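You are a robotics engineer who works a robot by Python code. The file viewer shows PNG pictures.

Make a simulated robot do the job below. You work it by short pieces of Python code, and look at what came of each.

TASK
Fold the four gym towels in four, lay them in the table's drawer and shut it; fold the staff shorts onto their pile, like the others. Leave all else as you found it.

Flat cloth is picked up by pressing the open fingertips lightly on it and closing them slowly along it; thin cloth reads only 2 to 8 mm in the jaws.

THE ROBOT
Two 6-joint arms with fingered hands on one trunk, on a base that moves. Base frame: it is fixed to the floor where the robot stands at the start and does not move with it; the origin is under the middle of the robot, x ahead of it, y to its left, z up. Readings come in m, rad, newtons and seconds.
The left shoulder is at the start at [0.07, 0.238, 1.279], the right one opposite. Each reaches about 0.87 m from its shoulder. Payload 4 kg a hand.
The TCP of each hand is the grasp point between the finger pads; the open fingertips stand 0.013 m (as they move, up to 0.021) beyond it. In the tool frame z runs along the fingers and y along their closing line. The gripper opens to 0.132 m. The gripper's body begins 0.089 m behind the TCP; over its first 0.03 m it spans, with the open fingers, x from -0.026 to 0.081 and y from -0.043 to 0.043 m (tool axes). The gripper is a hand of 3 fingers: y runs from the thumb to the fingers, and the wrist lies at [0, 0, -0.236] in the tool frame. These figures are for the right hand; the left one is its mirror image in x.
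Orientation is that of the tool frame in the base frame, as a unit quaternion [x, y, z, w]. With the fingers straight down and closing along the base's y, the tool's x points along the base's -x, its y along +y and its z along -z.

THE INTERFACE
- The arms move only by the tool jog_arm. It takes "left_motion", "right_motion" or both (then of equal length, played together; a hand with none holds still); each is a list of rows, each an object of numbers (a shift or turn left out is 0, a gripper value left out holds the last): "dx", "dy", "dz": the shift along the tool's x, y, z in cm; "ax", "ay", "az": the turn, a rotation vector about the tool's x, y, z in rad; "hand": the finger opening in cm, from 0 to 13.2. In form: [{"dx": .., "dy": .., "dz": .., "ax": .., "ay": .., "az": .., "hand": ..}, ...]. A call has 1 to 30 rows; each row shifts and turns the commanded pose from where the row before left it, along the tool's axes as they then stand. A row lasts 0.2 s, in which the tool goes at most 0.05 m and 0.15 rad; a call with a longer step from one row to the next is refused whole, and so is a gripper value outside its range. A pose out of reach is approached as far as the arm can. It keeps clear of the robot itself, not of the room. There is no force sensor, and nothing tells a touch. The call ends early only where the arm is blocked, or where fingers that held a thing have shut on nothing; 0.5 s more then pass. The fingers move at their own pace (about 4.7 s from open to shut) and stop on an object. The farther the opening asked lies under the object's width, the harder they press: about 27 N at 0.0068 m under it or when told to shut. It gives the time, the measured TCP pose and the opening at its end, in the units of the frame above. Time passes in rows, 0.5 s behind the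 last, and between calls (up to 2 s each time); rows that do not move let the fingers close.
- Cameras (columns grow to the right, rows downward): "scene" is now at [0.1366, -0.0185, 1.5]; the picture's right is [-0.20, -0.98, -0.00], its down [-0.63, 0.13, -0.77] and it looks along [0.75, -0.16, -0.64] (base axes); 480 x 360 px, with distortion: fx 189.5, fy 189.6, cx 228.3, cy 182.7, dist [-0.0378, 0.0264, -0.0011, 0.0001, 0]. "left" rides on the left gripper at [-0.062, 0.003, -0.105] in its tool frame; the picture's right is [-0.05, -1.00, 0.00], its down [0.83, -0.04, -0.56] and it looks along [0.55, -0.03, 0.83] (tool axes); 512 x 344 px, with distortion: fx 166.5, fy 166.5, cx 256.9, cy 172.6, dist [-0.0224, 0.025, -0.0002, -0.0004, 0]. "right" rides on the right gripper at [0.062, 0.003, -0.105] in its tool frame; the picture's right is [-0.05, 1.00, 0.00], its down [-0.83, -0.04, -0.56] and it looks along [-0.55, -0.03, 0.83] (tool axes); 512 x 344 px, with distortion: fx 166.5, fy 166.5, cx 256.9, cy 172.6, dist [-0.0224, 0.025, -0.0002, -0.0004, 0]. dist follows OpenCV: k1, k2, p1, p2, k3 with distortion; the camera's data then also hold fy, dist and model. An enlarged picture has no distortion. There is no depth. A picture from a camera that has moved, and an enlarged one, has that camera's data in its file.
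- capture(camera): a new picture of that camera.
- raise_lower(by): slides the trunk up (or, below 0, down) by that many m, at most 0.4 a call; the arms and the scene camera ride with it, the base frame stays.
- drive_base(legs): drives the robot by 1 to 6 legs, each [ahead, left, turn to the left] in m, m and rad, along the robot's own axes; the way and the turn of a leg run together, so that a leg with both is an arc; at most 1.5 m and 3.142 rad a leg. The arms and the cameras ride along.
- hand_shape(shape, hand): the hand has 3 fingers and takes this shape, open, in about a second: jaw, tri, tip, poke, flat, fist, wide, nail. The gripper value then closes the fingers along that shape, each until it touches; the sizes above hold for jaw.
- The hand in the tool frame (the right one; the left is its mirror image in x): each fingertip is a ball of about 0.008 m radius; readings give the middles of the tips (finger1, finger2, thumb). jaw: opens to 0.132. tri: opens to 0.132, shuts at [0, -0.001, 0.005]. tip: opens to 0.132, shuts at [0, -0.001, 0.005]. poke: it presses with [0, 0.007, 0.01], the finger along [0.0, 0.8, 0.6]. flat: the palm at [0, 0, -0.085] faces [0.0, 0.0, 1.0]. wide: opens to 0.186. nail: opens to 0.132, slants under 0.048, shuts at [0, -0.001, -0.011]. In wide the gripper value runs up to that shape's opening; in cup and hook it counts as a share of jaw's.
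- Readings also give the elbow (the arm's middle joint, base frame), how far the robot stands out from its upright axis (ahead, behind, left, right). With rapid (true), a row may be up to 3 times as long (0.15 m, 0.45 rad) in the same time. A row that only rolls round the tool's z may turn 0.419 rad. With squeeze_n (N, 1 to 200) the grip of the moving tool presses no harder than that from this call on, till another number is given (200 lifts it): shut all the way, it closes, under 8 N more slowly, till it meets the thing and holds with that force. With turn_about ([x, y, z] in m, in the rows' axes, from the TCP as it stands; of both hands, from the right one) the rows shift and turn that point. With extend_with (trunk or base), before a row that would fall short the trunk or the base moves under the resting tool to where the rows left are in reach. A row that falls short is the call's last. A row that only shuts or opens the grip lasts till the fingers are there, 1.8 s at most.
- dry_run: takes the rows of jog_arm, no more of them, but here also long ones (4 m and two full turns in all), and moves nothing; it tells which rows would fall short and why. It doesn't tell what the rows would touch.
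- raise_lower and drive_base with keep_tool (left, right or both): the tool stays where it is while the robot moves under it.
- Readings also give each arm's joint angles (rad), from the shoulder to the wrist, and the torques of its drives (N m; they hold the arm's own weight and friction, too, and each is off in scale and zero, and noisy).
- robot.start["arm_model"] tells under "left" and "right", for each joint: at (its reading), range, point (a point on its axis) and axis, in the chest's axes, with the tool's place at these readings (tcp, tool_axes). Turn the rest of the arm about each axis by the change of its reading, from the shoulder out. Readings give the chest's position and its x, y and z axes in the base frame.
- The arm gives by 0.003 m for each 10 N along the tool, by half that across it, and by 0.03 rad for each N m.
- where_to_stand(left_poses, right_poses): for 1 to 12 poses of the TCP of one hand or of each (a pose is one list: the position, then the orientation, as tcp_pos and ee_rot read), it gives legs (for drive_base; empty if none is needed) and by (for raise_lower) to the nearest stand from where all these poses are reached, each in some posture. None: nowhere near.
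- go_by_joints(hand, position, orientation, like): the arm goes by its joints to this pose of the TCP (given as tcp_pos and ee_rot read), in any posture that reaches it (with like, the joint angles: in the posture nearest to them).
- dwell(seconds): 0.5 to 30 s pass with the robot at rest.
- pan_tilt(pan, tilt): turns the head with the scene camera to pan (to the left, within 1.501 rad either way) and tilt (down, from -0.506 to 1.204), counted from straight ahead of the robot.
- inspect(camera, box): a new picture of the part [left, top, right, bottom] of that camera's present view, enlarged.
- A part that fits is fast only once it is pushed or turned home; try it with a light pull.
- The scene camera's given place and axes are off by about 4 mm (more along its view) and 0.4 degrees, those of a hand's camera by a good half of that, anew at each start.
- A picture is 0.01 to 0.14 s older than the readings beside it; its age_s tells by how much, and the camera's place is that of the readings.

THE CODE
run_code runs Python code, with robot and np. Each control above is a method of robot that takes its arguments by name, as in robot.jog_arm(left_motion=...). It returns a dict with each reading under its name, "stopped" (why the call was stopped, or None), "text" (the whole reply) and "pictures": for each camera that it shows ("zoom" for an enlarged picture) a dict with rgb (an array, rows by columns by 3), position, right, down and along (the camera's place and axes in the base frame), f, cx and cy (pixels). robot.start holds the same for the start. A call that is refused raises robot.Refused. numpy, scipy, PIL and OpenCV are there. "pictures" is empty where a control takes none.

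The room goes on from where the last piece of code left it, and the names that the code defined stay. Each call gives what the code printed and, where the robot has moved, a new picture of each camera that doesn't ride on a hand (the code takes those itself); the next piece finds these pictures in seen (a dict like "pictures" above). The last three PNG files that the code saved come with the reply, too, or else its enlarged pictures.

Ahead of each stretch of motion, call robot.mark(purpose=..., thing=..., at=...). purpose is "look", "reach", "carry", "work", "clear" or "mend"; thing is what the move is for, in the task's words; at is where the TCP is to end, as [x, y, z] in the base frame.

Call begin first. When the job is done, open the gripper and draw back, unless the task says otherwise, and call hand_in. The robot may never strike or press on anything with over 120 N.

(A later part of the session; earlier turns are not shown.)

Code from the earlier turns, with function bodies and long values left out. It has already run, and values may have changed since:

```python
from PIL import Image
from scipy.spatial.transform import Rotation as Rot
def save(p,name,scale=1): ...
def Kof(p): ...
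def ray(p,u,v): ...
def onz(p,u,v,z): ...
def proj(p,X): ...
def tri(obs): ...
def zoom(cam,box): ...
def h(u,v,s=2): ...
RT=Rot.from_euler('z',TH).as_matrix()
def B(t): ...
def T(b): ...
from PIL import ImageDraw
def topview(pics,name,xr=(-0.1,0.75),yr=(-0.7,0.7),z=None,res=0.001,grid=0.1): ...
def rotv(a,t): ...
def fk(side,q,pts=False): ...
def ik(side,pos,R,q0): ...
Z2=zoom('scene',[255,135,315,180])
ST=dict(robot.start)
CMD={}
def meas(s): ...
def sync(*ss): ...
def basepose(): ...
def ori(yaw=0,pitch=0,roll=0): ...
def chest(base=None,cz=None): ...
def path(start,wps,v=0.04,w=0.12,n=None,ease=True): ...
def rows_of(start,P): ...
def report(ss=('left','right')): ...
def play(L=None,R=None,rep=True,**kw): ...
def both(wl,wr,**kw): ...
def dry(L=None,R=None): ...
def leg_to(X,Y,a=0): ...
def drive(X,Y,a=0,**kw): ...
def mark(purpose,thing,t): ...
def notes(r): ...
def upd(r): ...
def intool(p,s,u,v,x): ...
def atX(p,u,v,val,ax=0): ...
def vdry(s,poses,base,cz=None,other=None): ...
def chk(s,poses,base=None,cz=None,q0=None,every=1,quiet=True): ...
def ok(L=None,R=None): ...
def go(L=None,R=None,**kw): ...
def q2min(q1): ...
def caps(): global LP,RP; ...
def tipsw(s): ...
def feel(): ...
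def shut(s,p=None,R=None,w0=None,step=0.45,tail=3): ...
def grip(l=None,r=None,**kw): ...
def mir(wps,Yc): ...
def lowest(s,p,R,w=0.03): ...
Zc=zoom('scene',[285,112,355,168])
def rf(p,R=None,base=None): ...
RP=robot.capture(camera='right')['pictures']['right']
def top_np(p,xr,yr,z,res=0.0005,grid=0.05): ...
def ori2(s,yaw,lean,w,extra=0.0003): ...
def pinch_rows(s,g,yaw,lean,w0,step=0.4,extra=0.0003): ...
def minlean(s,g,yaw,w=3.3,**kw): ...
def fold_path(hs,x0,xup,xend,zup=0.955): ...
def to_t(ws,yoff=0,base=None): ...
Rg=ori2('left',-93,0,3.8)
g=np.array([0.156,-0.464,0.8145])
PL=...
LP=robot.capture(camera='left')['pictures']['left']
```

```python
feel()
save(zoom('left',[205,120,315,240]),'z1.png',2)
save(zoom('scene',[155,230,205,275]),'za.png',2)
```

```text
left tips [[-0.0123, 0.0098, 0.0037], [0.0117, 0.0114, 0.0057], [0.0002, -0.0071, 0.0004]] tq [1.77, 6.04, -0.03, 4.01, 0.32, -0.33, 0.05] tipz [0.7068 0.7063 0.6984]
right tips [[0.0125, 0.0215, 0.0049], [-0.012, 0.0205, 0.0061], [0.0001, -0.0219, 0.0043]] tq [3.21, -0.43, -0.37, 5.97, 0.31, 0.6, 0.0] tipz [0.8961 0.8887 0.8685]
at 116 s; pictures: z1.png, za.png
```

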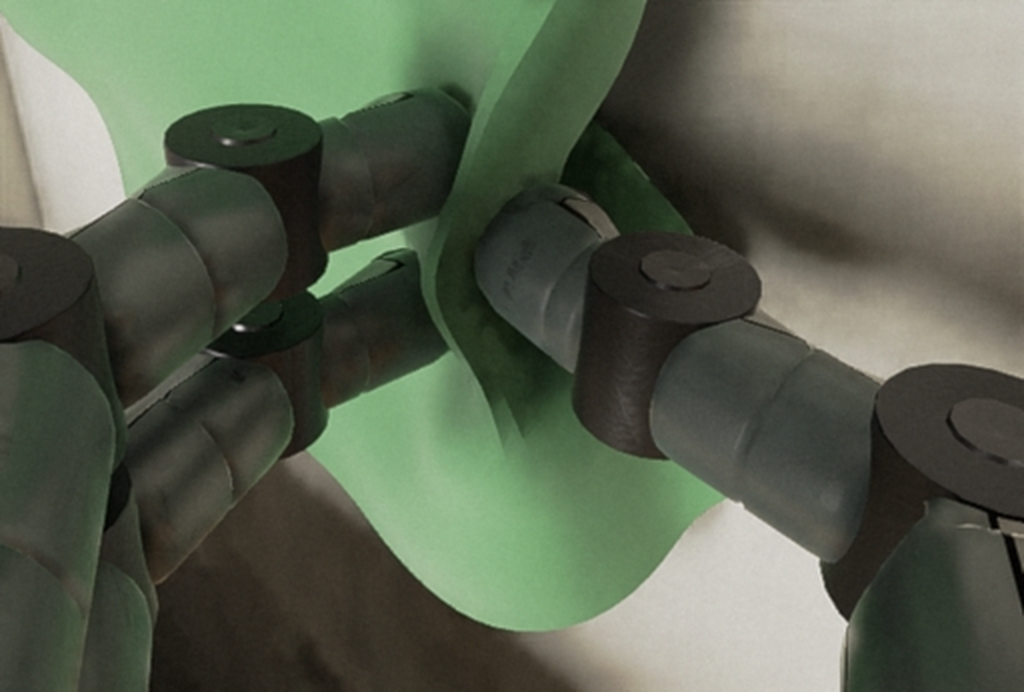

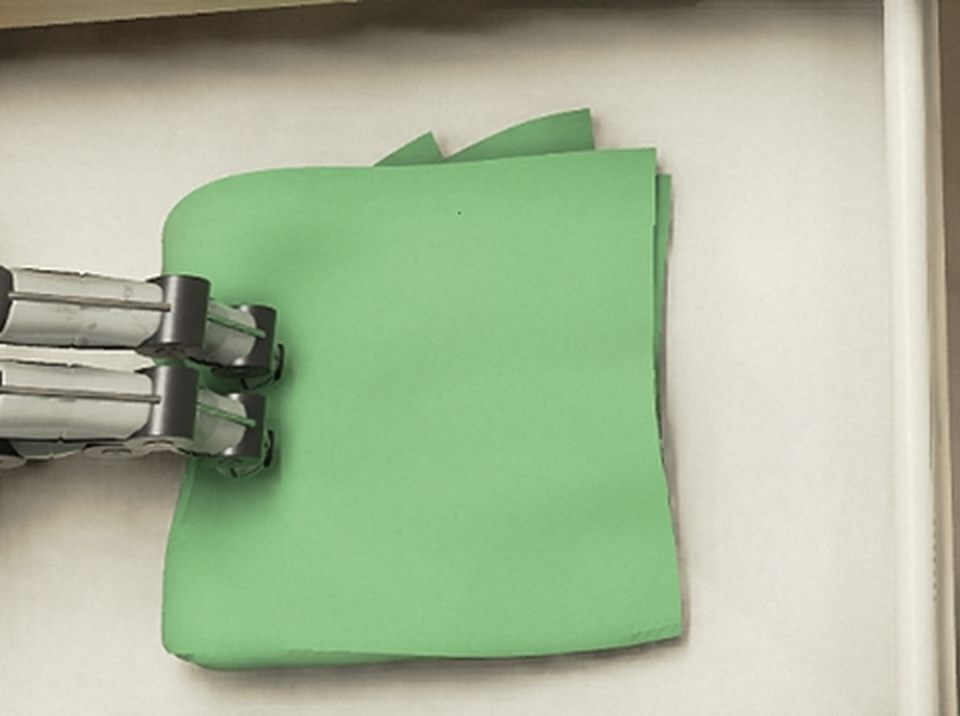

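```python
mark('mend','green gym towel',[-0.10,-0.565,0.90])
PL=path(CMD['left'],[([-0.10,-0.39,0.77],ori(-90,0,-32)),([-0.10,-0.45,0.86],ori(-90,0,-27)),([-0.10,-0.51,0.905],ori(-90,0,-30)),([-0.10,-0.57,0.90],ori(-90,0,-38))],v=0.022)
print(len(PL),chk('left',PL))
go(L=PL);LP=robot.capture(camera='left')['pictures']['left'];save(LP,'l.png',2)
save(zoom('scene',[170,215,260,290]),'za.png',2)
```

```text
18 err 0.000 lim 0.17 body -0.07 step 0.13
DRY: left hand would fall short: row 16, 17, 18 (row 16: the arm would meet the robot's body; short by 0.005 m and 0.017 rad; the last pose is in reach with the trunk moved by 0.1 m; with extend_with the robot looks for a place from which the rows are in reach)
Traceback (most recent call last):
  File "code50", line 4, in <module>
    go(L=PL);LP=robot.capture(camera='left')['pictures']['left'];save(LP,'l.png',2)
    ~~^^^^^^
  File "code20", line 13, in go
    if not ok(L,R): raise RuntimeError('dry run failed')
                    ^^^^^^^^^^^^^^^^^^^^^^^^^^^^^^^^^^^^
RuntimeError: dry run failed
at 116 s; pictures: scene
```

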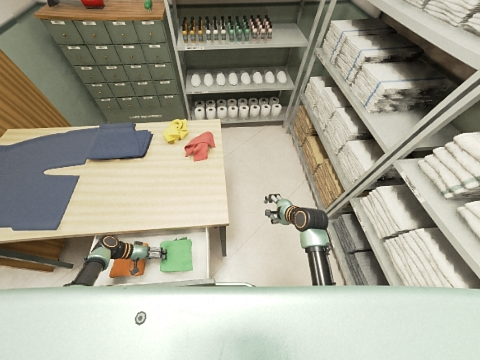

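```python
PL=path(CMD['left'],[([-0.10,-0.39,0.77],ori(-90,0,-34)),([-0.10,-0.45,0.86],ori(-90,0,-32)),([-0.10,-0.51,0.905],ori(-90,0,-36)),([-0.10,-0.562,0.90],ori(-90,0,-44))],v=0.022)
print(len(PL),chk('left',PL))
go(L=PL);LP=robot.capture(camera='left')['pictures']['left'];save(LP,'l.png',2)
save(zoom('scene',[170,215,260,290]),'za.png',2)
```

```text
18 err 0.000 lim 0.31 body 0.07 step 0.12
left pos [-0.1    -0.5622  0.9003] err mm [-0.  -0.2  0.3] rot [ 0.001 -0.002  0.001] w 0.008 q [-0.36 -0.08  2.03  0.69 -1.61 -1.48]
base [-0.4188 -0.5929 -0.0785] chest z 1.3785 t 120.0
at 120 s; pictures: scene, l.png, za.png
```

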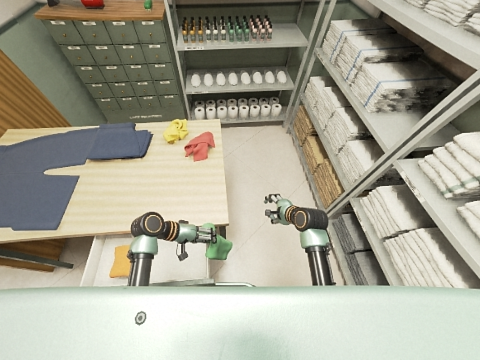

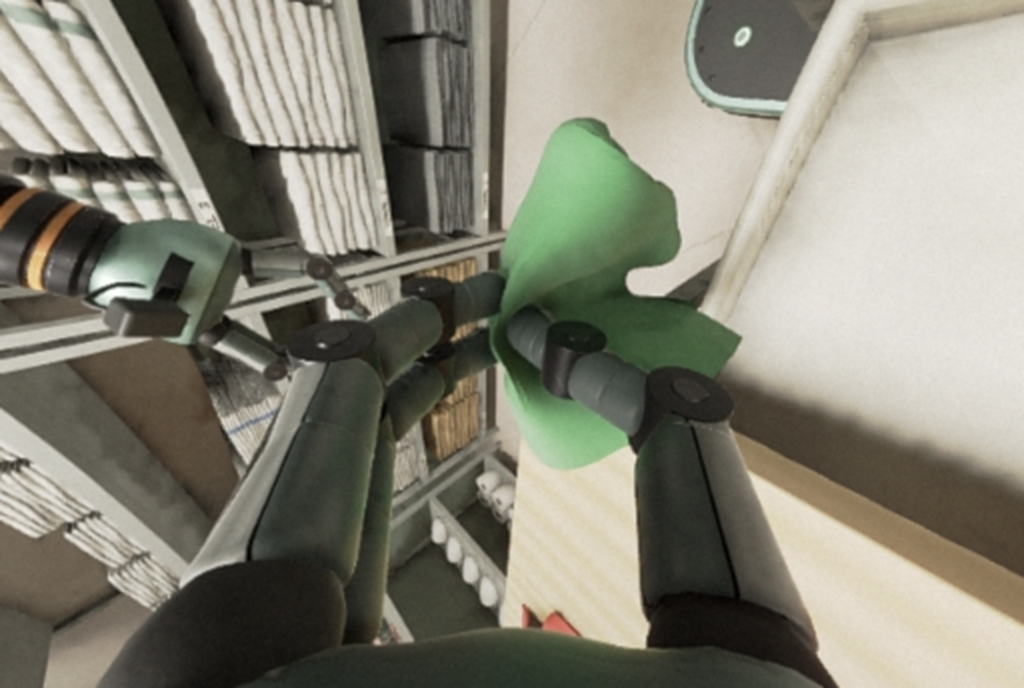

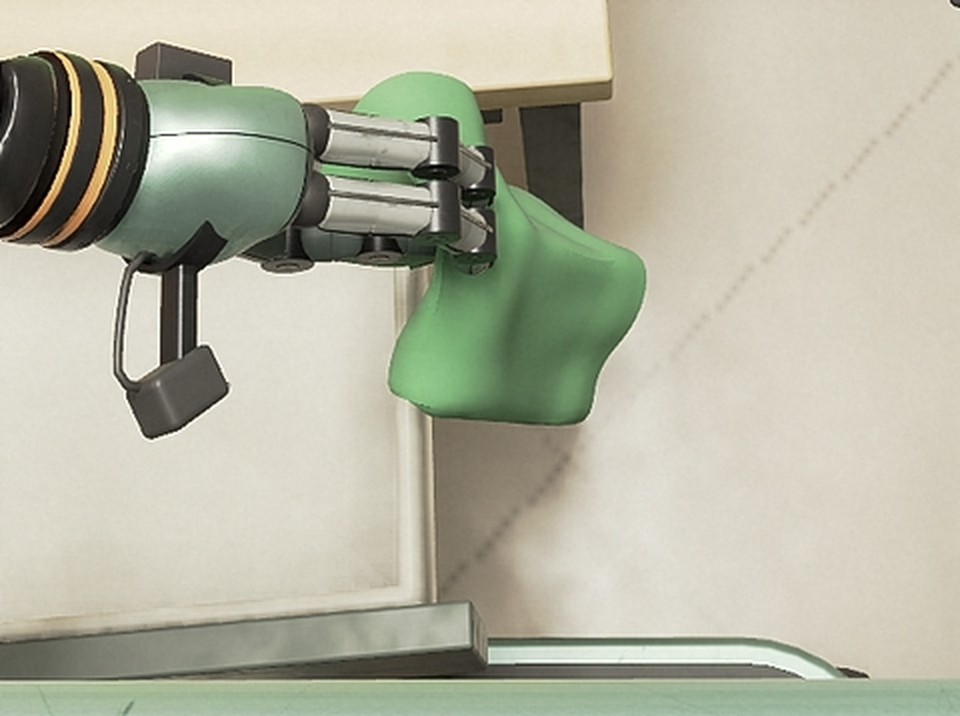

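```python
def onsphere(p,u,v,c,r):
    o,d=ray(p,u,v);o=T(o);d=RT.T@d;b=(o-c)@d;q=b*b-((o-c)@(o-c)-r*r)
    return None if q<0 else o+d*(-b+np.sqrt(q))
for r_ in(0.12,0.14): print(onsphere(LP,*h(741,339),meas('left')[0],r_))
print(atX(LP,*h(712,300),0.737,2),atX(LP,*h(850,5),0.737,2))
W=[([-0.105,-0.59,0.875],ori(-90,0,-47)),([-0.105,-0.575,0.825],ori(-90,0,-45)),([-0.105,-0.51,0.80],ori(-90,0,-38)),([-0.105,-0.45,0.775],ori(-90,0,-36)),([-0.103,-0.39,0.742],ori(-90,0,-37)),([-0.10,-0.352,0.712],ori(-90,0,-39)),([-0.10,-0.338,0.703],ori(-90,0,-40))]
PL=path(CMD['left'],W,v=0.018)
print(len(PL),chk('left',PL),ok(PL),[lowest('left',x[0],x[1],0.01)[0] for x in PL])
```

```text
[-0.0799 -0.5036  0.7976]
[-0.0701 -0.505   0.7761]
[-0.0712 -0.5329  0.737 ] [-0.2071 -0.5314  0.737 ]
24 err 0.000 lim 0.25 body 0.00 step 0.09 True [np.float64(0.8768), np.float64(0.8722), np.float64(0.8639), np.float64(0.8511), np.float64(0.8341), np.float64(0.8154), np.float64(0.8021), np.float64(0.7952), np.float64(0.7901), np.float64(0.7853), np.float64(0.7795), np.float64(0.7731), np.float64(0.7666), np.float64(0.7598), np.float64(0.7524), np.float64(0.7445), np.float64(0.736), np.float64(0.727), np.float64(0.7172), np.float64(0.7059), np.float64(0.6952), np.float64(0.6882), np.float64(0.6842), np.float64(0.6829)]
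at 120 s; pictures: scene
```

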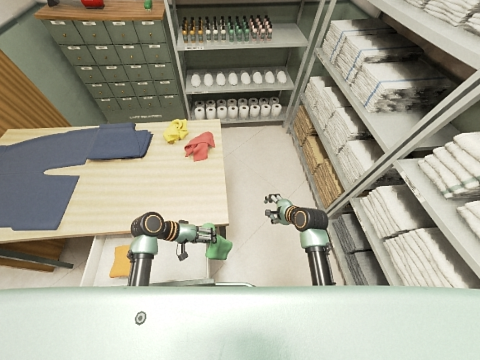

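```python
W=[([-0.108,-0.612,0.895],ori(-90,0,-56)),([-0.108,-0.612,0.85],ori(-90,0,-55)),([-0.108,-0.575,0.815],ori(-90,0,-47)),([-0.107,-0.51,0.795],ori(-90,0,-39)),([-0.105,-0.45,0.773],ori(-90,0,-36)),([-0.103,-0.39,0.742],ori(-90,0,-37)),([-0.10,-0.352,0.712],ori(-90,0,-39)),([-0.10,-0.338,0.703],ori(-90,0,-40))]
PL=path(CMD['left'],W,v=0.018)
print(len(PL),chk('left',PL))
mark('mend','green gym towel',W[-1][0])
go(L=PL);LP=robot.capture(camera='left')['pictures']['left'];save(LP,'l.png',2)
save(zoom('scene',[150,228,210,280]),'za.png',2)
```

```text
27 err 0.000 lim 0.23 body -0.01 step 0.09
left pos [-0.1005 -0.3377  0.7028] err mm [-0.5  0.3 -0.2] rot [ 0.004  0.002 -0.002] w 0.0077 q [-0.18  0.41  1.11  1.24 -1.21 -2.07]
base [-0.4188 -0.5929 -0.0785] chest z 1.3785 t 125.9
at 126 s; pictures: scene, l.png, za.png
```

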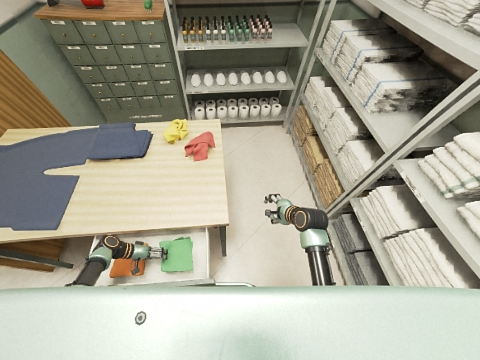

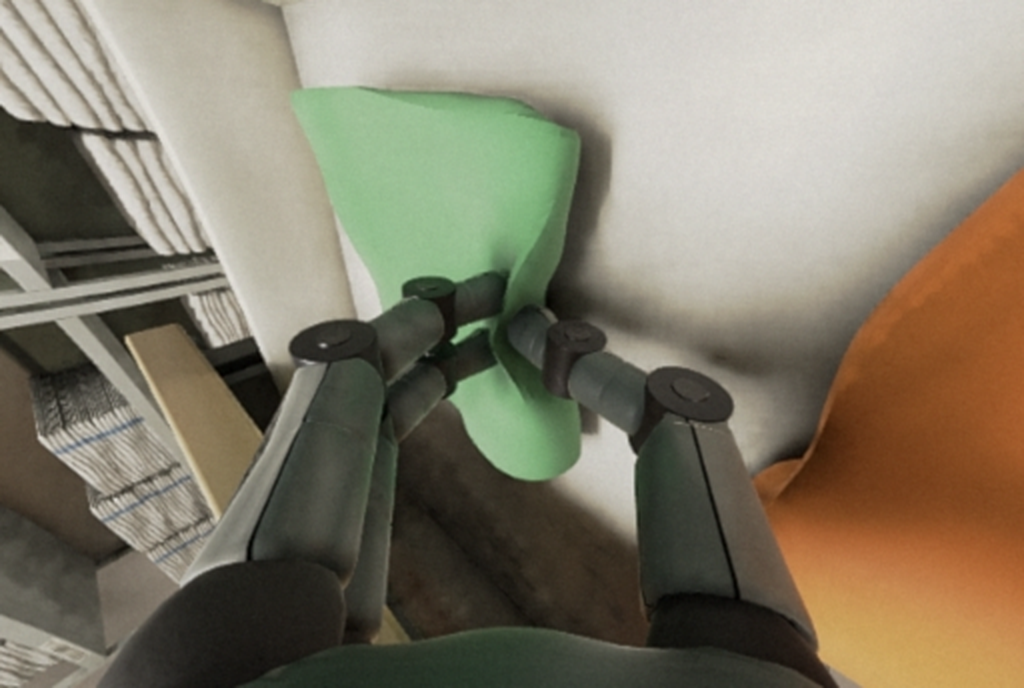

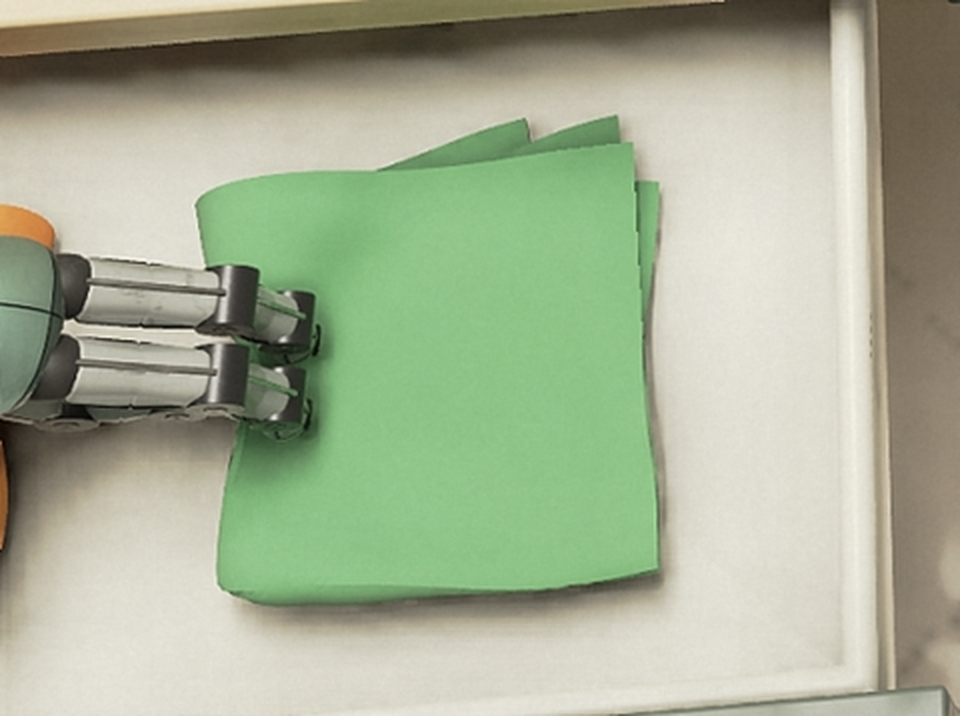

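```python
mark('clear','green gym towel',[-0.10,-0.28,0.77])
grip(l=2.6);print(ST['left_gripper_width'])
PL=path(CMD['left'],[([-0.10,-0.308,0.712],ori(-90,0,-39)),([-0.10,-0.28,0.765],ori(-90,0,-34))],v=0.02)
go(L=PL);LP=robot.capture(camera='left')['pictures']['left'];save(LP,'l.png',2)
Za=zoom('scene',[150,228,210,280]);save(Za,'za.png',2)
Zc2=zoom('scene',[155,112,225,168]);save(Zc2,'z1.png',2)
```

```text
0.0283
left pos [-0.1001 -0.2793  0.7649] err mm [-0.1  0.7 -0.1] rot [-0.003  0.001 -0.001] w 0.027 q [-0.33  0.62  1.41  1.3  -1.21 -1.86]
base [-0.4188 -0.5929 -0.0785] chest z 1.3785 t 128.7
at 129 s; pictures: scene, l.png, za.png, z1.png
```

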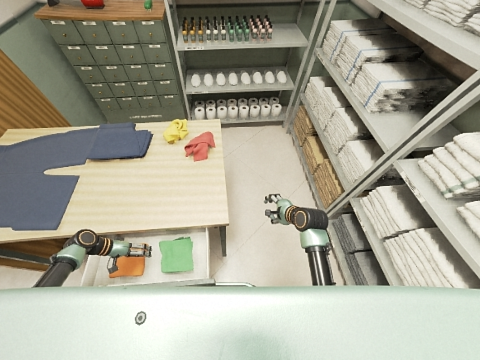

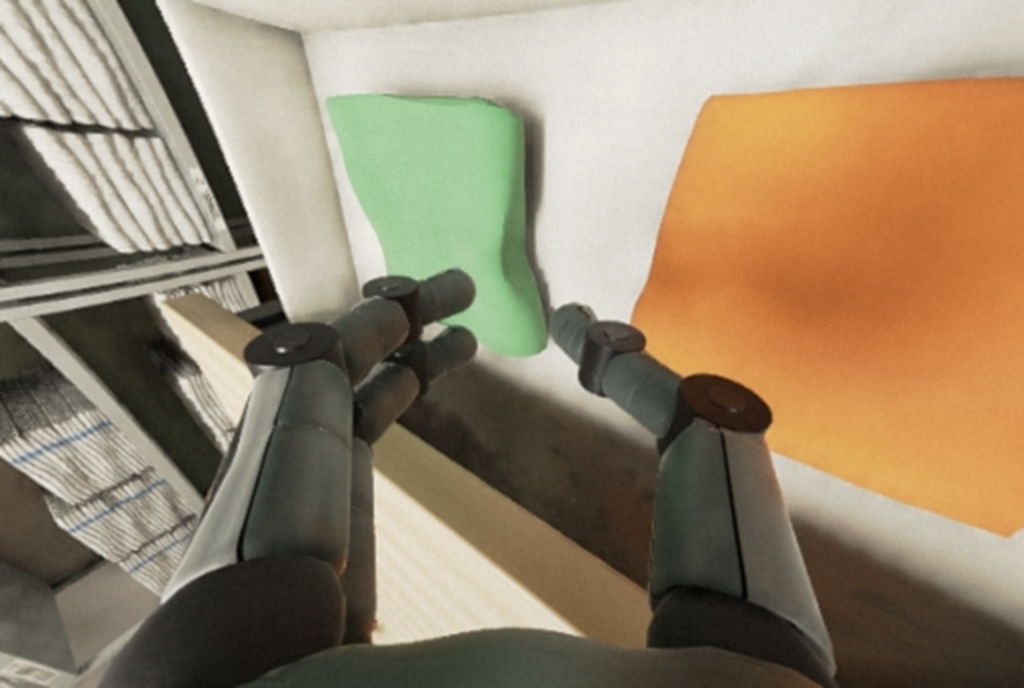

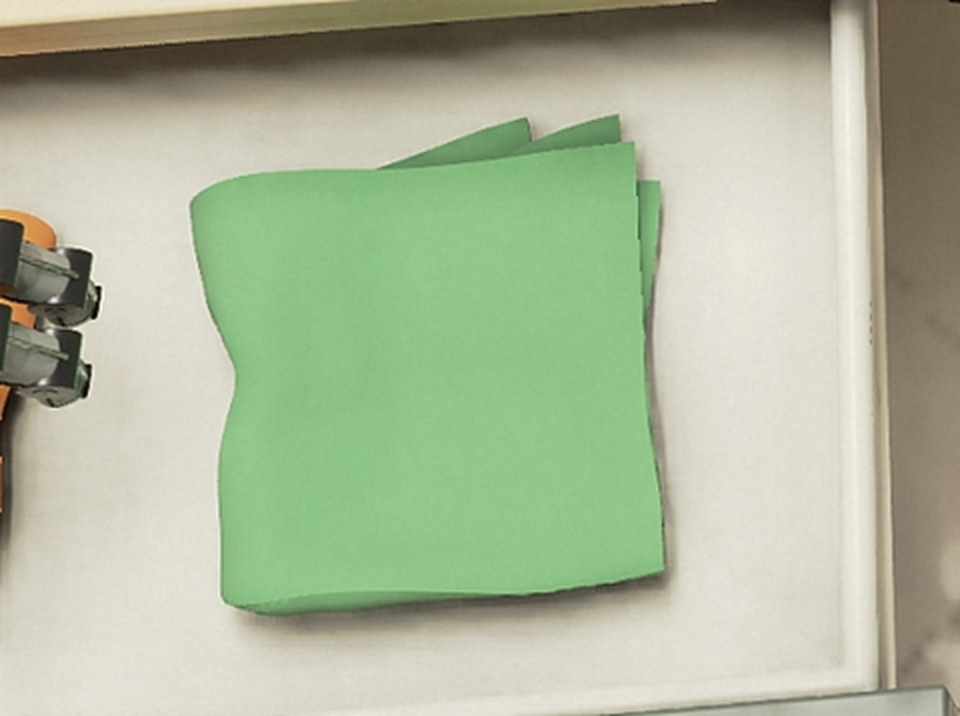

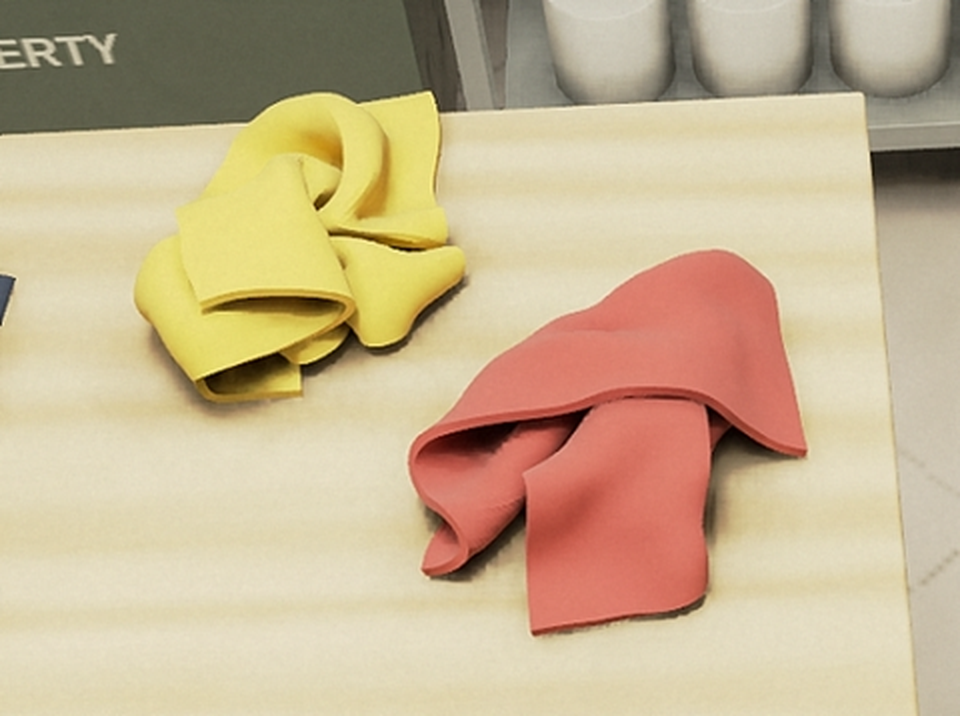

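```python
def t3(a,b,c=None):
    o=[(Zc,*h(*a)),(Zc2,*h(*b))]+([(Z2,*h(*c))] if c else [])
    X,e=tri(o);return T(X),e
for nm,a in[('A',((476,581),(423,571),(491,567))),('B',((821,480),(806,451),(876,495))),('C',((610,648),(533,631),(630,625))),('red loop',((462,475),(412,460),(475,465))),('red S',((546,553),(463,553),(555,530))),('P',((246,302),(202,304),(246,298))),('Q',((282,392),(302,394),(307,407))),('y loop',((360,300),(352,300),(377,315))),('y loop2',((195,378),(198,380),(209,383)))]:
    print(nm,t3(*a))
a=top_np(Zc2,(0.3,0.72),(-0.65,-0.25),0.803,res=0.0006);b=top_np(Zc,(0.3,0.72),(-0.65,-0.25),0.803,res=0.0006)
Image.fromarray(np.concatenate([a,b],1)).save('t3.png')
save(zoom('scene',[158,113,198,149]),'z1.png',2);save(zoom('scene',[180,128,222,166]),'z2.png',2)
```

```text
A (array([ 0.3779, -0.4257,  0.8042]), [0.0004, 0.0004, 0.0003])
B (array([ 0.433 , -0.5881,  0.8058]), [0.0002, 0.0005, 0.0006])
C (array([ 0.3427, -0.472 ,  0.8038]), [0.0006, 0.0003, 0.0005])
red loop (array([ 0.4209, -0.4231,  0.8235]), [0.0013, 0.0017, 0.0005])
red S (array([ 0.3731, -0.4453,  0.8245]), [0.0017, 0.0031, 0.0014])
P (array([ 0.4906, -0.3364,  0.8542]), [0.0007, 0.0005, 0.001])
Q (array([ 0.4852, -0.3676,  0.8053]), [0.0001, 0.001, 0.0009])
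y loop (array([ 0.5077, -0.395 ,  0.8377]), [0.0007, 0.0011, 0.0009])
y loop2 (array([ 0.4841, -0.3254,  0.8165]), [0.001, 0.0005, 0.0009])
at 129 s; pictures: t3.png, z1.png, z2.png
```

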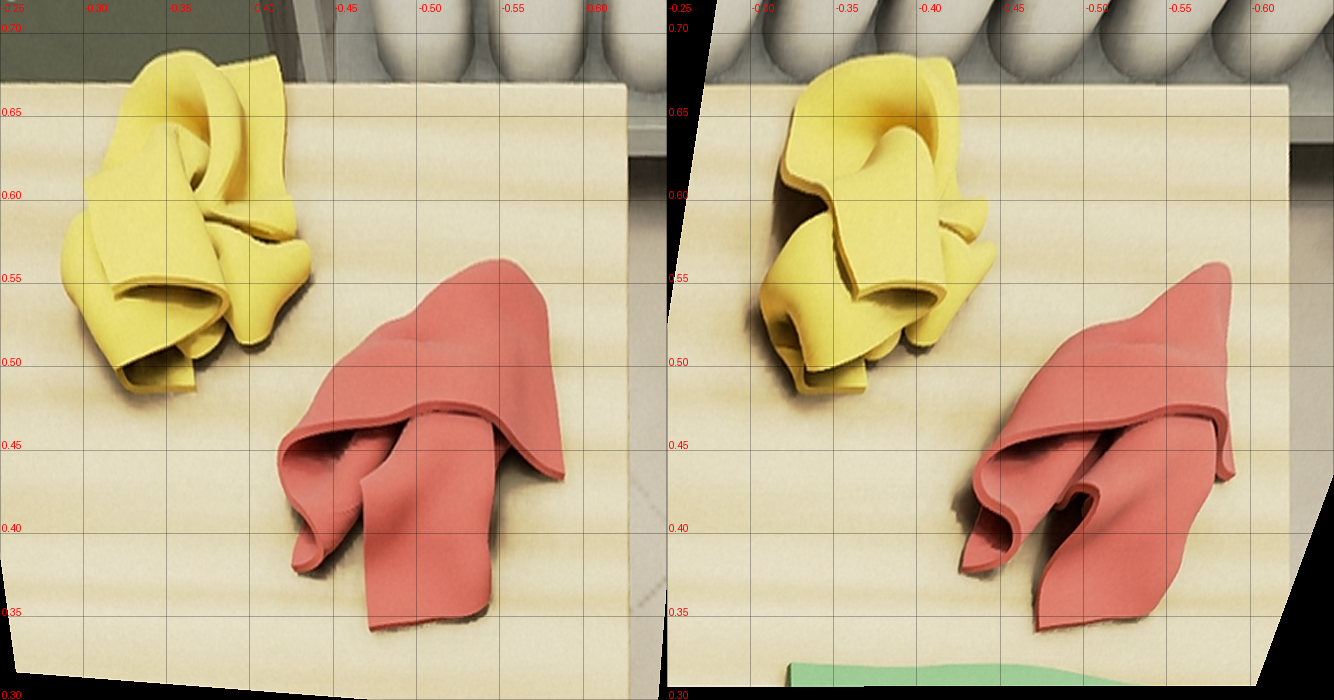

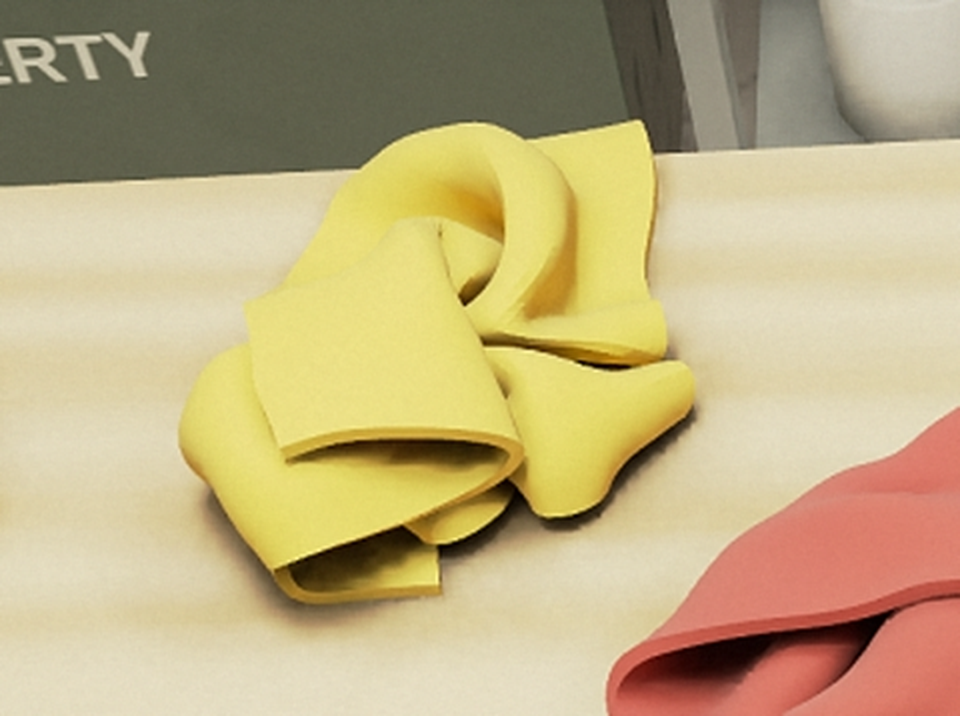

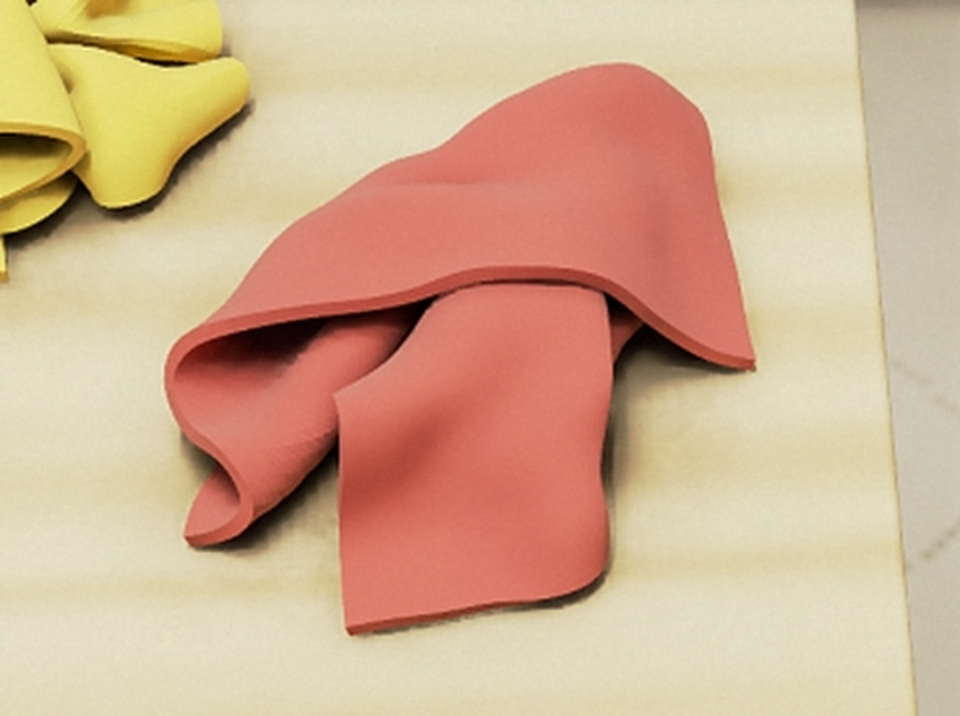

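```python
def ori3(s,az,tilt,lvl=0):
    """tool leans by tilt toward azimuth az; closing axis level and across it, thumb on the outer side; lvl>0 lowers the thumb"""
    if s=='right': R=ori(90,0,lvl)
    else: R=ori(-90,0,-lvl)
    return Rot.from_euler('z',az,degrees=True).as_matrix()@Rot.from_euler('y',-tilt,degrees=True).as_matrix()@R
gA=np.array([0.386,-0.442,0.815]);gB=np.array([0.452,-0.581,0.815])
for bx,by,cz in((-0.22,-0.50,None),(-0.22,-0.51,None),(-0.22,-0.51,1.33)):
  for tl in(22,28,34):
    RA=ori3('left',-30,tl,5);RB=ori3('right',27,tl,5)
    print(bx,by,cz,tl,chk('left',[(gA,RA),(gA-0.08*RA[:,2],RA)],(bx,by,0),cz,[0.5,-0.1,0,1,0,-1.2,-1.3]),'|',chk('right',[(gB,RB),(gB-0.08*RB[:,2],RB)],(bx,by,0),cz,[0.5,-0.1,0,1,0,-1.2,-1.3]))
```

```text
-0.22 -0.5 None 22 err 0.000 lim 0.17 body -0.06 step 0.43 | err 0.005 lim 0.15 body 0.07 step 0.83
-0.22 -0.5 None 28 err 0.000 lim 0.19 body -0.05 step 0.43 | err 0.000 lim 0.26 body 0.07 step 0.67
-0.22 -0.5 None 34 err 0.000 lim 0.21 body -0.03 step 0.43 | err 0.000 lim 0.27 body 0.06 step 0.60
-0.22 -0.51 None 22 err 0.000 lim 0.19 body -0.04 step 0.42 | err 0.006 lim 0.15 body 0.06 step 0.82
-0.22 -0.51 None 28 err 0.000 lim 0.21 body -0.03 step 0.43 | err 0.000 lim 0.24 body 0.05 step 0.70
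-0.22 -0.51 None 34 err 0.000 lim 0.23 body -0.01 step 0.43 | err 0.000 lim 0.25 body 0.04 step 0.62
-0.22 -0.51 1.33 22 err 0.000 lim 0.17 body -0.06 step 0.35 | err 0.000 lim 0.22 body 0.04 step 0.50
-0.22 -0.51 1.33 28 err 0.000 lim 0.19 body -0.05 step 0.36 | err 0.000 lim 0.23 body 0.03 step 0.47
-0.22 -0.51 1.33 34 err 0.000 lim 0.20 body -0.04 step 0.37 | err 0.000 lim 0.24 body 0.03 step 0.46
at 129 s; pictures: none, as the robot has not moved
```

```python
def chkb(s,poses,base,cz=None): return chk(s,poses,base,cz,[0.5,-0.1,0,1,0,-1.2,-1.3])
tb=np.array([-0.22,-0.522,0.0])
RA=ori3('left',-35,29,5);RB=ori3('right',28,28,5)
hA=gA+[-0.025,0.03,0.075];hB=gB+[-0.035,-0.03,0.075]
print(chkb('left',[(gA,RA),(hA,RA)],tb),chkb('right',[(gB,RB),(hB,RB)],tb))
def inrf(p,R,base):
    Rz=Rot.from_euler('z',-base[2]).as_matrix();return Rz@(np.asarray(p,float)-[base[0],base[1],0]),Rz@R
wl=[([-0.09,-0.31,0.86],ori(-95,10,-28),3.0),(*rf(*inrf(hA,RA,tb)),3.3)]
wr=[(*rf(*inrf(hB,RB,tb)),3.5)]
PL,PR=both(wl,wr,v=0.04,w=0.12)
print(len(PL),chk('left',PL),chk('right',PR),min(lowest('left',x[0],x[1])[0] for x in PL if x[0][0]>-0.06))
mark('reach','red gym towel',hA)
go(PL,PR)
drive(*tb)
caps()
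save(zoom('scene',[180,135,280,215]),'za.png',2)
```

```text
err 0.000 lim 0.25 body 0.04 step 0.42 err 0.000 lim 0.23 body 0.03 step 0.81
20 err 0.000 lim 0.28 body 0.04 step 0.14 err 0.000 lim 0.23 body 0.02 step 0.12 0.8548
left pos [ 0.1692 -0.5288  0.8894] err mm [ 0.1 -0.1 -0.6] rot [-0.003  0.    -0.002] w 0.0318 q [ 0.26 -0.12  1.46  0.25 -1.35 -2.21]
right pos [ 0.2088 -0.7304  0.8903] err mm [-0.5  1.2  0.3] rot [-0.002  0.001 -0.001] w 0.0318 q [ 0.44 -0.18  1.21  0.13 -1.24 -2.05]
base [-0.4188 -0.5929 -0.0785] chest z 1.3785 t 133.6
STOPPED: stopped in leg 1: the robot was blocked (the scanner: something stands in the base's way); the commanded pose is now the measured one
base [-0.2299 -0.5257 -0.0075]
at 140 s; pictures: scene, l.png, r.png, za.png
```

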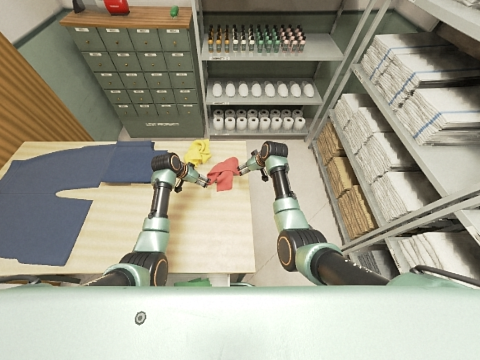

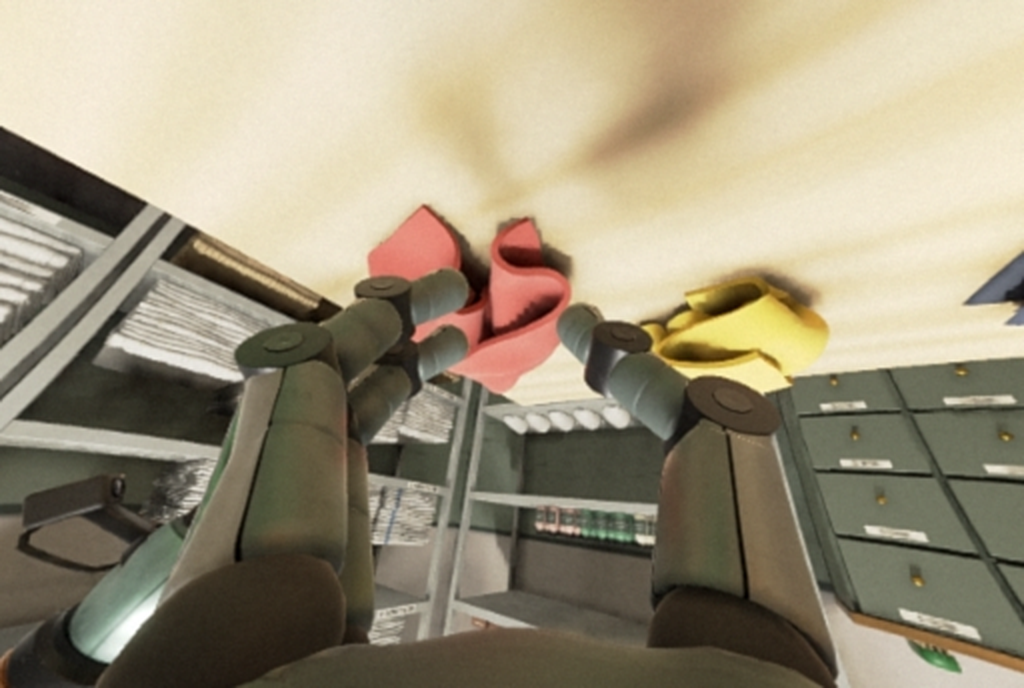

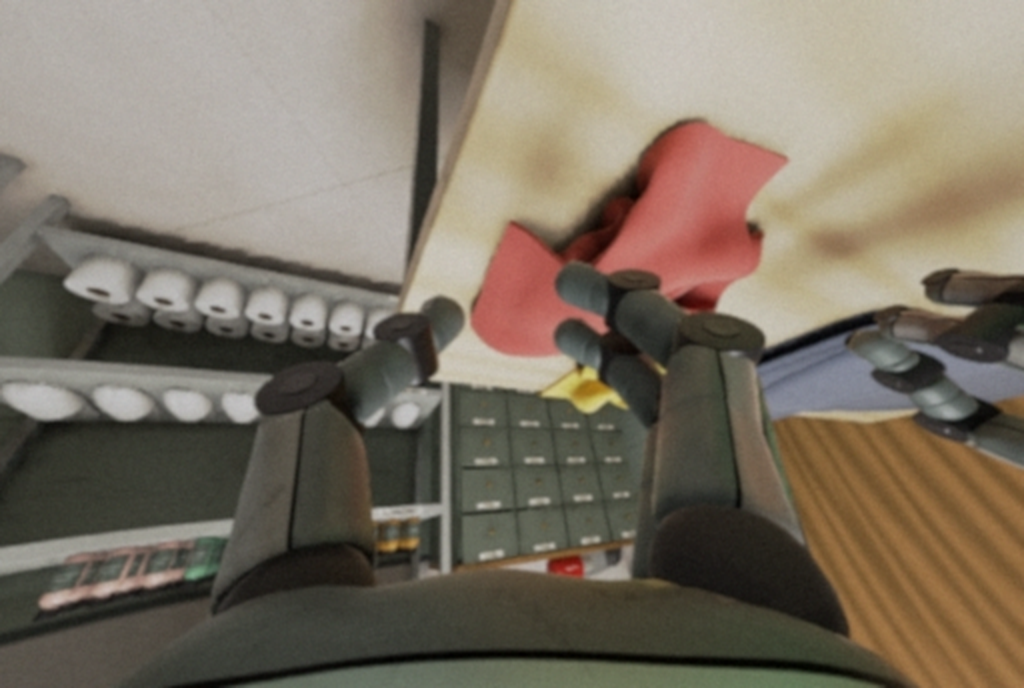

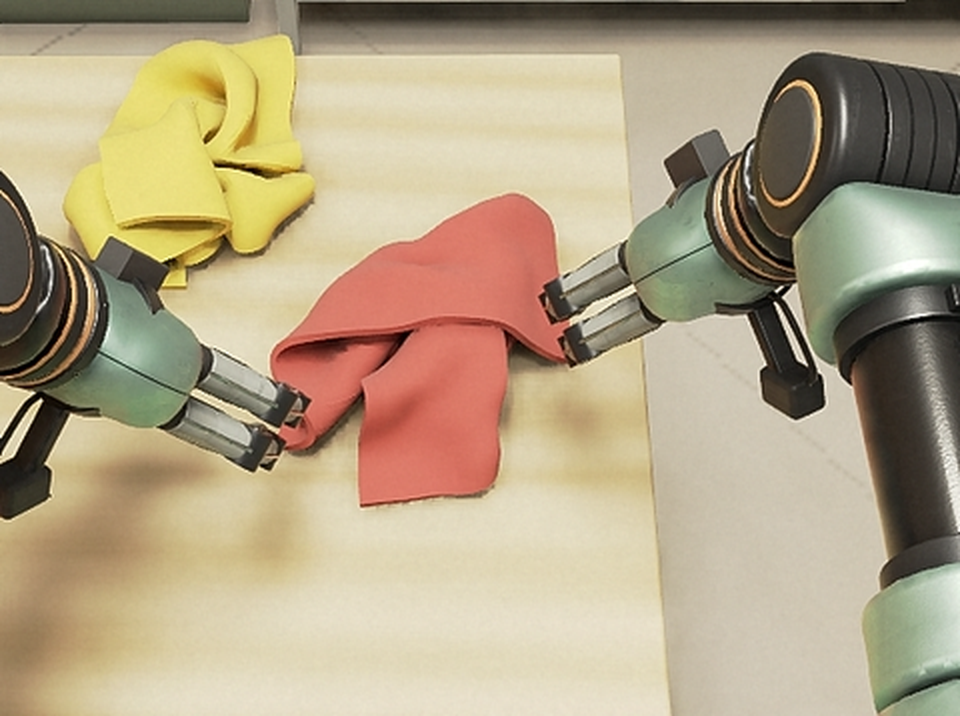

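```python
print('A',T(onz(LP,*h(527,219),0.808)),'C',T(onz(LP,*h(426,206),0.808)),T(onz(RP,*h(789,159),0.803)),'B',T(onz(RP,*h(513,222),0.805)))
Zl=zoom('left',[215,85,305,170]);Zr=zoom('right',[220,95,330,185])
def draw(p,pts,name,s=2,col=(0,0,255)):
    im=Image.fromarray(np.asarray(p['rgb']).astype(np.uint8));im=im.resize((im.width*s,im.height*s),Image.LANCZOS);d=ImageDraw.Draw(im)
    for i,q in enumerate(pts):
        u,v=(proj(p,[B(q)])[0]+.5)*s;dist=np.linalg.norm(B(q)-p['position']);r=0.008/dist*p['f']*s
        d.ellipse([u-r,v-r,u+r,v+r],outline=col,width=2);d.text((u,v),str(i),fill=col)
    im.save(name)
def tips_at(s,p,R,w):
    sg=1 if s=='right' else -1
    return [np.asarray(p)+R@np.array(a) for a in([sg*.012,w/200+.008,.005],[-sg*.012,w/200+.008,.005],[0,-w/200-.009,.004])]
gA=np.array([0.383,-0.442,0.816]);gB=np.array([0.452,-0.586,0.816])
tA=tips_at('left',gA,RA,3.3);tB=tips_at('right',gB,RB,3.3);print(np.array(tA),np.array(tB))
draw(Zl,tA,'l.png');draw(Zr,tB,'r.png')
Zs_=zoom('scene',[200,150,260,198]);draw(Zs_,tA+tB,'za.png')
```

```text
A [ 0.3704 -0.4315  0.808 ] C [ 0.3358 -0.4741  0.808 ] [ 0.3388 -0.4829  0.803 ] B [ 0.4268 -0.5971  0.805 ]
[[ 0.3613 -0.4571  0.8077]
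 [ 0.3785 -0.4692  0.8193]
 [ 0.3998 -0.4232  0.8106]] [[ 0.4322 -0.5684  0.8079]
 [ 0.4509 -0.5585  0.8191]
 [ 0.4663 -0.6068  0.8105]]
at 140 s; pictures: l.png, r.png, za.png
```

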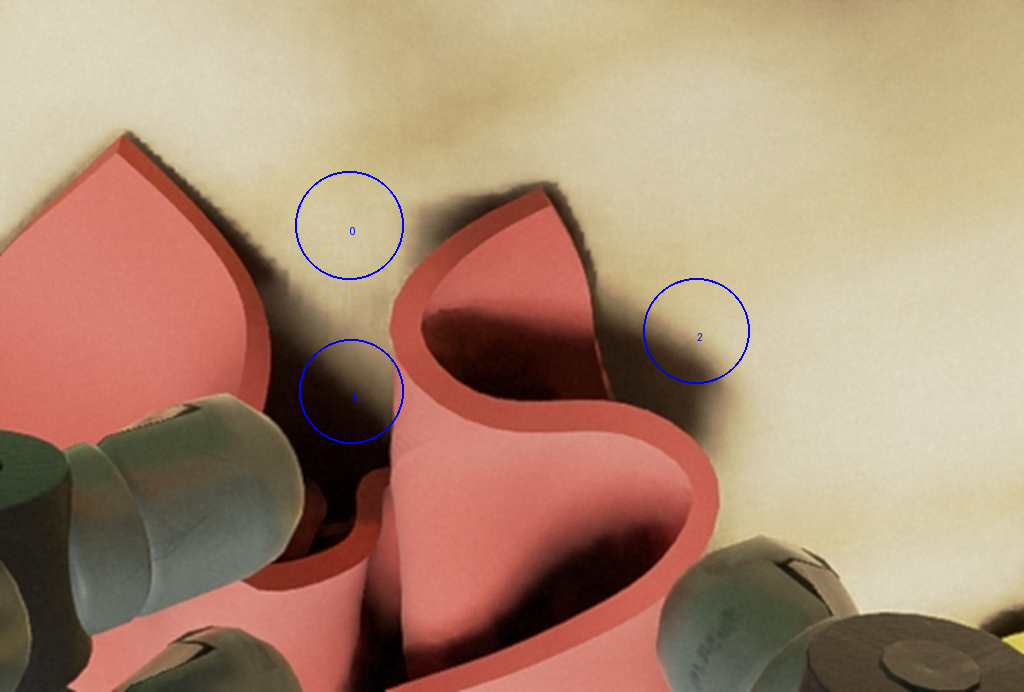

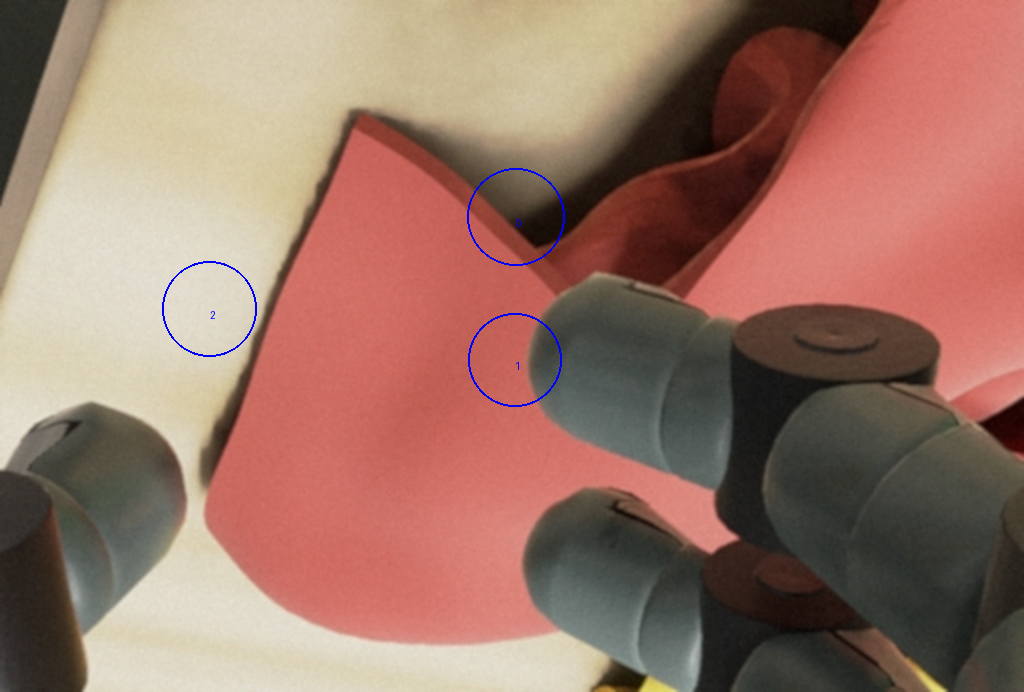

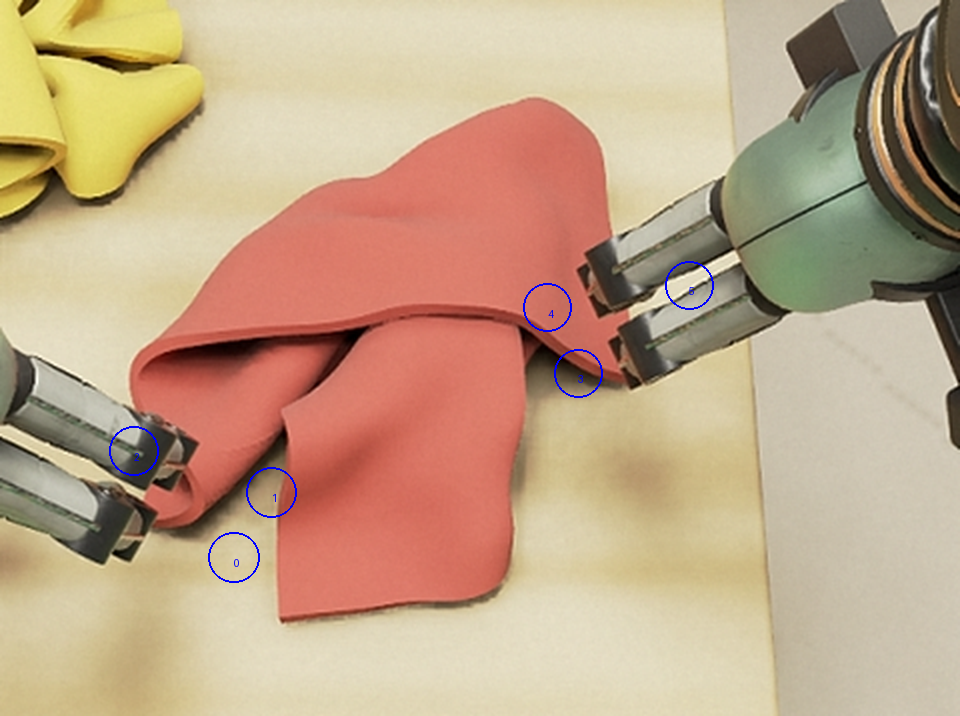

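```python
RA=ori3('left',-29,29,9);RB=ori3('right',28,29,9)
gA=np.array([0.388,-0.443,0.8162]);gB=np.array([0.456,-0.583,0.8158])
tA=tips_at('left',gA,RA,3.2);tB=tips_at('right',gB,RB,3.3);print(np.array(tA),np.array(tB))
mark('reach','red gym towel',gA)
PL,PR=both([(gA+[-0.016,0.008,0.028],RA,3.3),(gA,RA,3.3)],[(gB+[-0.012,-0.006,0.03],RB,3.5),(gB,RB,3.5)],v=0.015,w=0.07)
print(chk('left',PL),chk('right',PR))
go(PL,PR);feel();caps()
save(zoom('scene',[200,150,260,198]),'za.png',2)
```

```text
[[ 0.3675 -0.4596  0.8093]
 [ 0.3858 -0.4698  0.821 ]
 [ 0.403  -0.4238  0.8093]] [[ 0.4355 -0.5656  0.809 ]
 [ 0.454  -0.5558  0.8207]
 [ 0.4709 -0.6029  0.8089]]
err 0.000 lim 0.27 body 0.04 step 0.09 err 0.008 lim 0.15 body 0.03 step 0.30
DRY: right hand would fall short: row 7, 8 (row 7: the arm is stretched; short by 0.005 m and 0.0 rad; the last pose is in reach with the trunk moved by -0.15 m; with extend_with the robot looks for a place from which the rows are in reach)
Traceback (most recent call last):
  File "code59", line 7, in <module>
    go(PL,PR);feel();caps()
    ~~^^^^^^^
  File "code20", line 13, in go
    if not ok(L,R): raise RuntimeError('dry run failed')
                    ^^^^^^^^^^^^^^^^^^^^^^^^^^^^^^^^^^^^
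RuntimeError: dry run failed
at 140 s; pictures: scene
```

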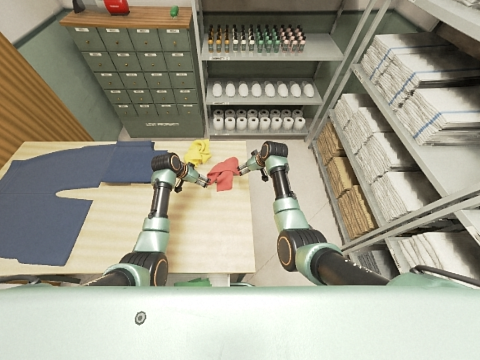

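```python
RB=ori3('right',28,36,11);gB=np.array([0.456,-0.583,0.8165])
tB=tips_at('right',gB,RB,3.3);print(np.array(tB),lowest('right',gB,RB,0.033))
PL,PR=both([(gA+[-0.016,0.008,0.028],RA,3.3),(gA,RA,3.3)],[(gB+[-0.012,-0.006,0.03],RB,3.5),(gB,RB,3.5)],v=0.015,w=0.07)
print(chk('left',PL),chk('right',PR))
go(PL,PR);feel();caps()
save(zoom('scene',[200,150,260,198]),'za.png',2)
```

```text
[[ 0.4358 -0.5654  0.8093]
 [ 0.453  -0.5563  0.8234]
 [ 0.472  -0.602   0.8094]] (np.float64(0.8013), 0)
err 0.000 lim 0.27 body 0.04 step 0.09 err 0.002 lim 0.15 body 0.03 step 0.24
left pos [ 0.3878 -0.4424  0.8181] err mm [-0.2  0.6  1.9] rot [ 0.006 -0.006 -0.003] w 0.032 q [ 0.42 -0.13  1.    0.28 -1.05 -2.18]
right pos [ 0.4577 -0.5834  0.821 ] err mm [ 1.7 -0.4  4.5] rot [ 0.005 -0.001 -0.003] w 0.0325 q [ 0.87 -0.12  0.16  0.63 -0.61 -2.5 ]
base [-0.2299 -0.5257 -0.0075] chest z 1.378 t 141.7
left tips [[-0.0118, 0.0235, 0.0054], [0.0126, 0.0242, 0.0052], [-0.0002, -0.0246, 0.0036]] tq [10.77, -2.43, 0.09, 4.97, 0.14, 0.07, 0.02] tipz [0.8107 0.8228 0.8117]
right tips [[0.0116, 0.0263, 0.0052], [-0.0123, 0.0245, 0.0061], [0.0001, -0.0258, 0.0048]] tq [13.82, -0.63, -0.36, 2.9, -0.15, 0.31, -0.14] tipz [0.8142 0.8273 0.8131]
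at 142 s; pictures: scene, l.png, r.png, za.png
```

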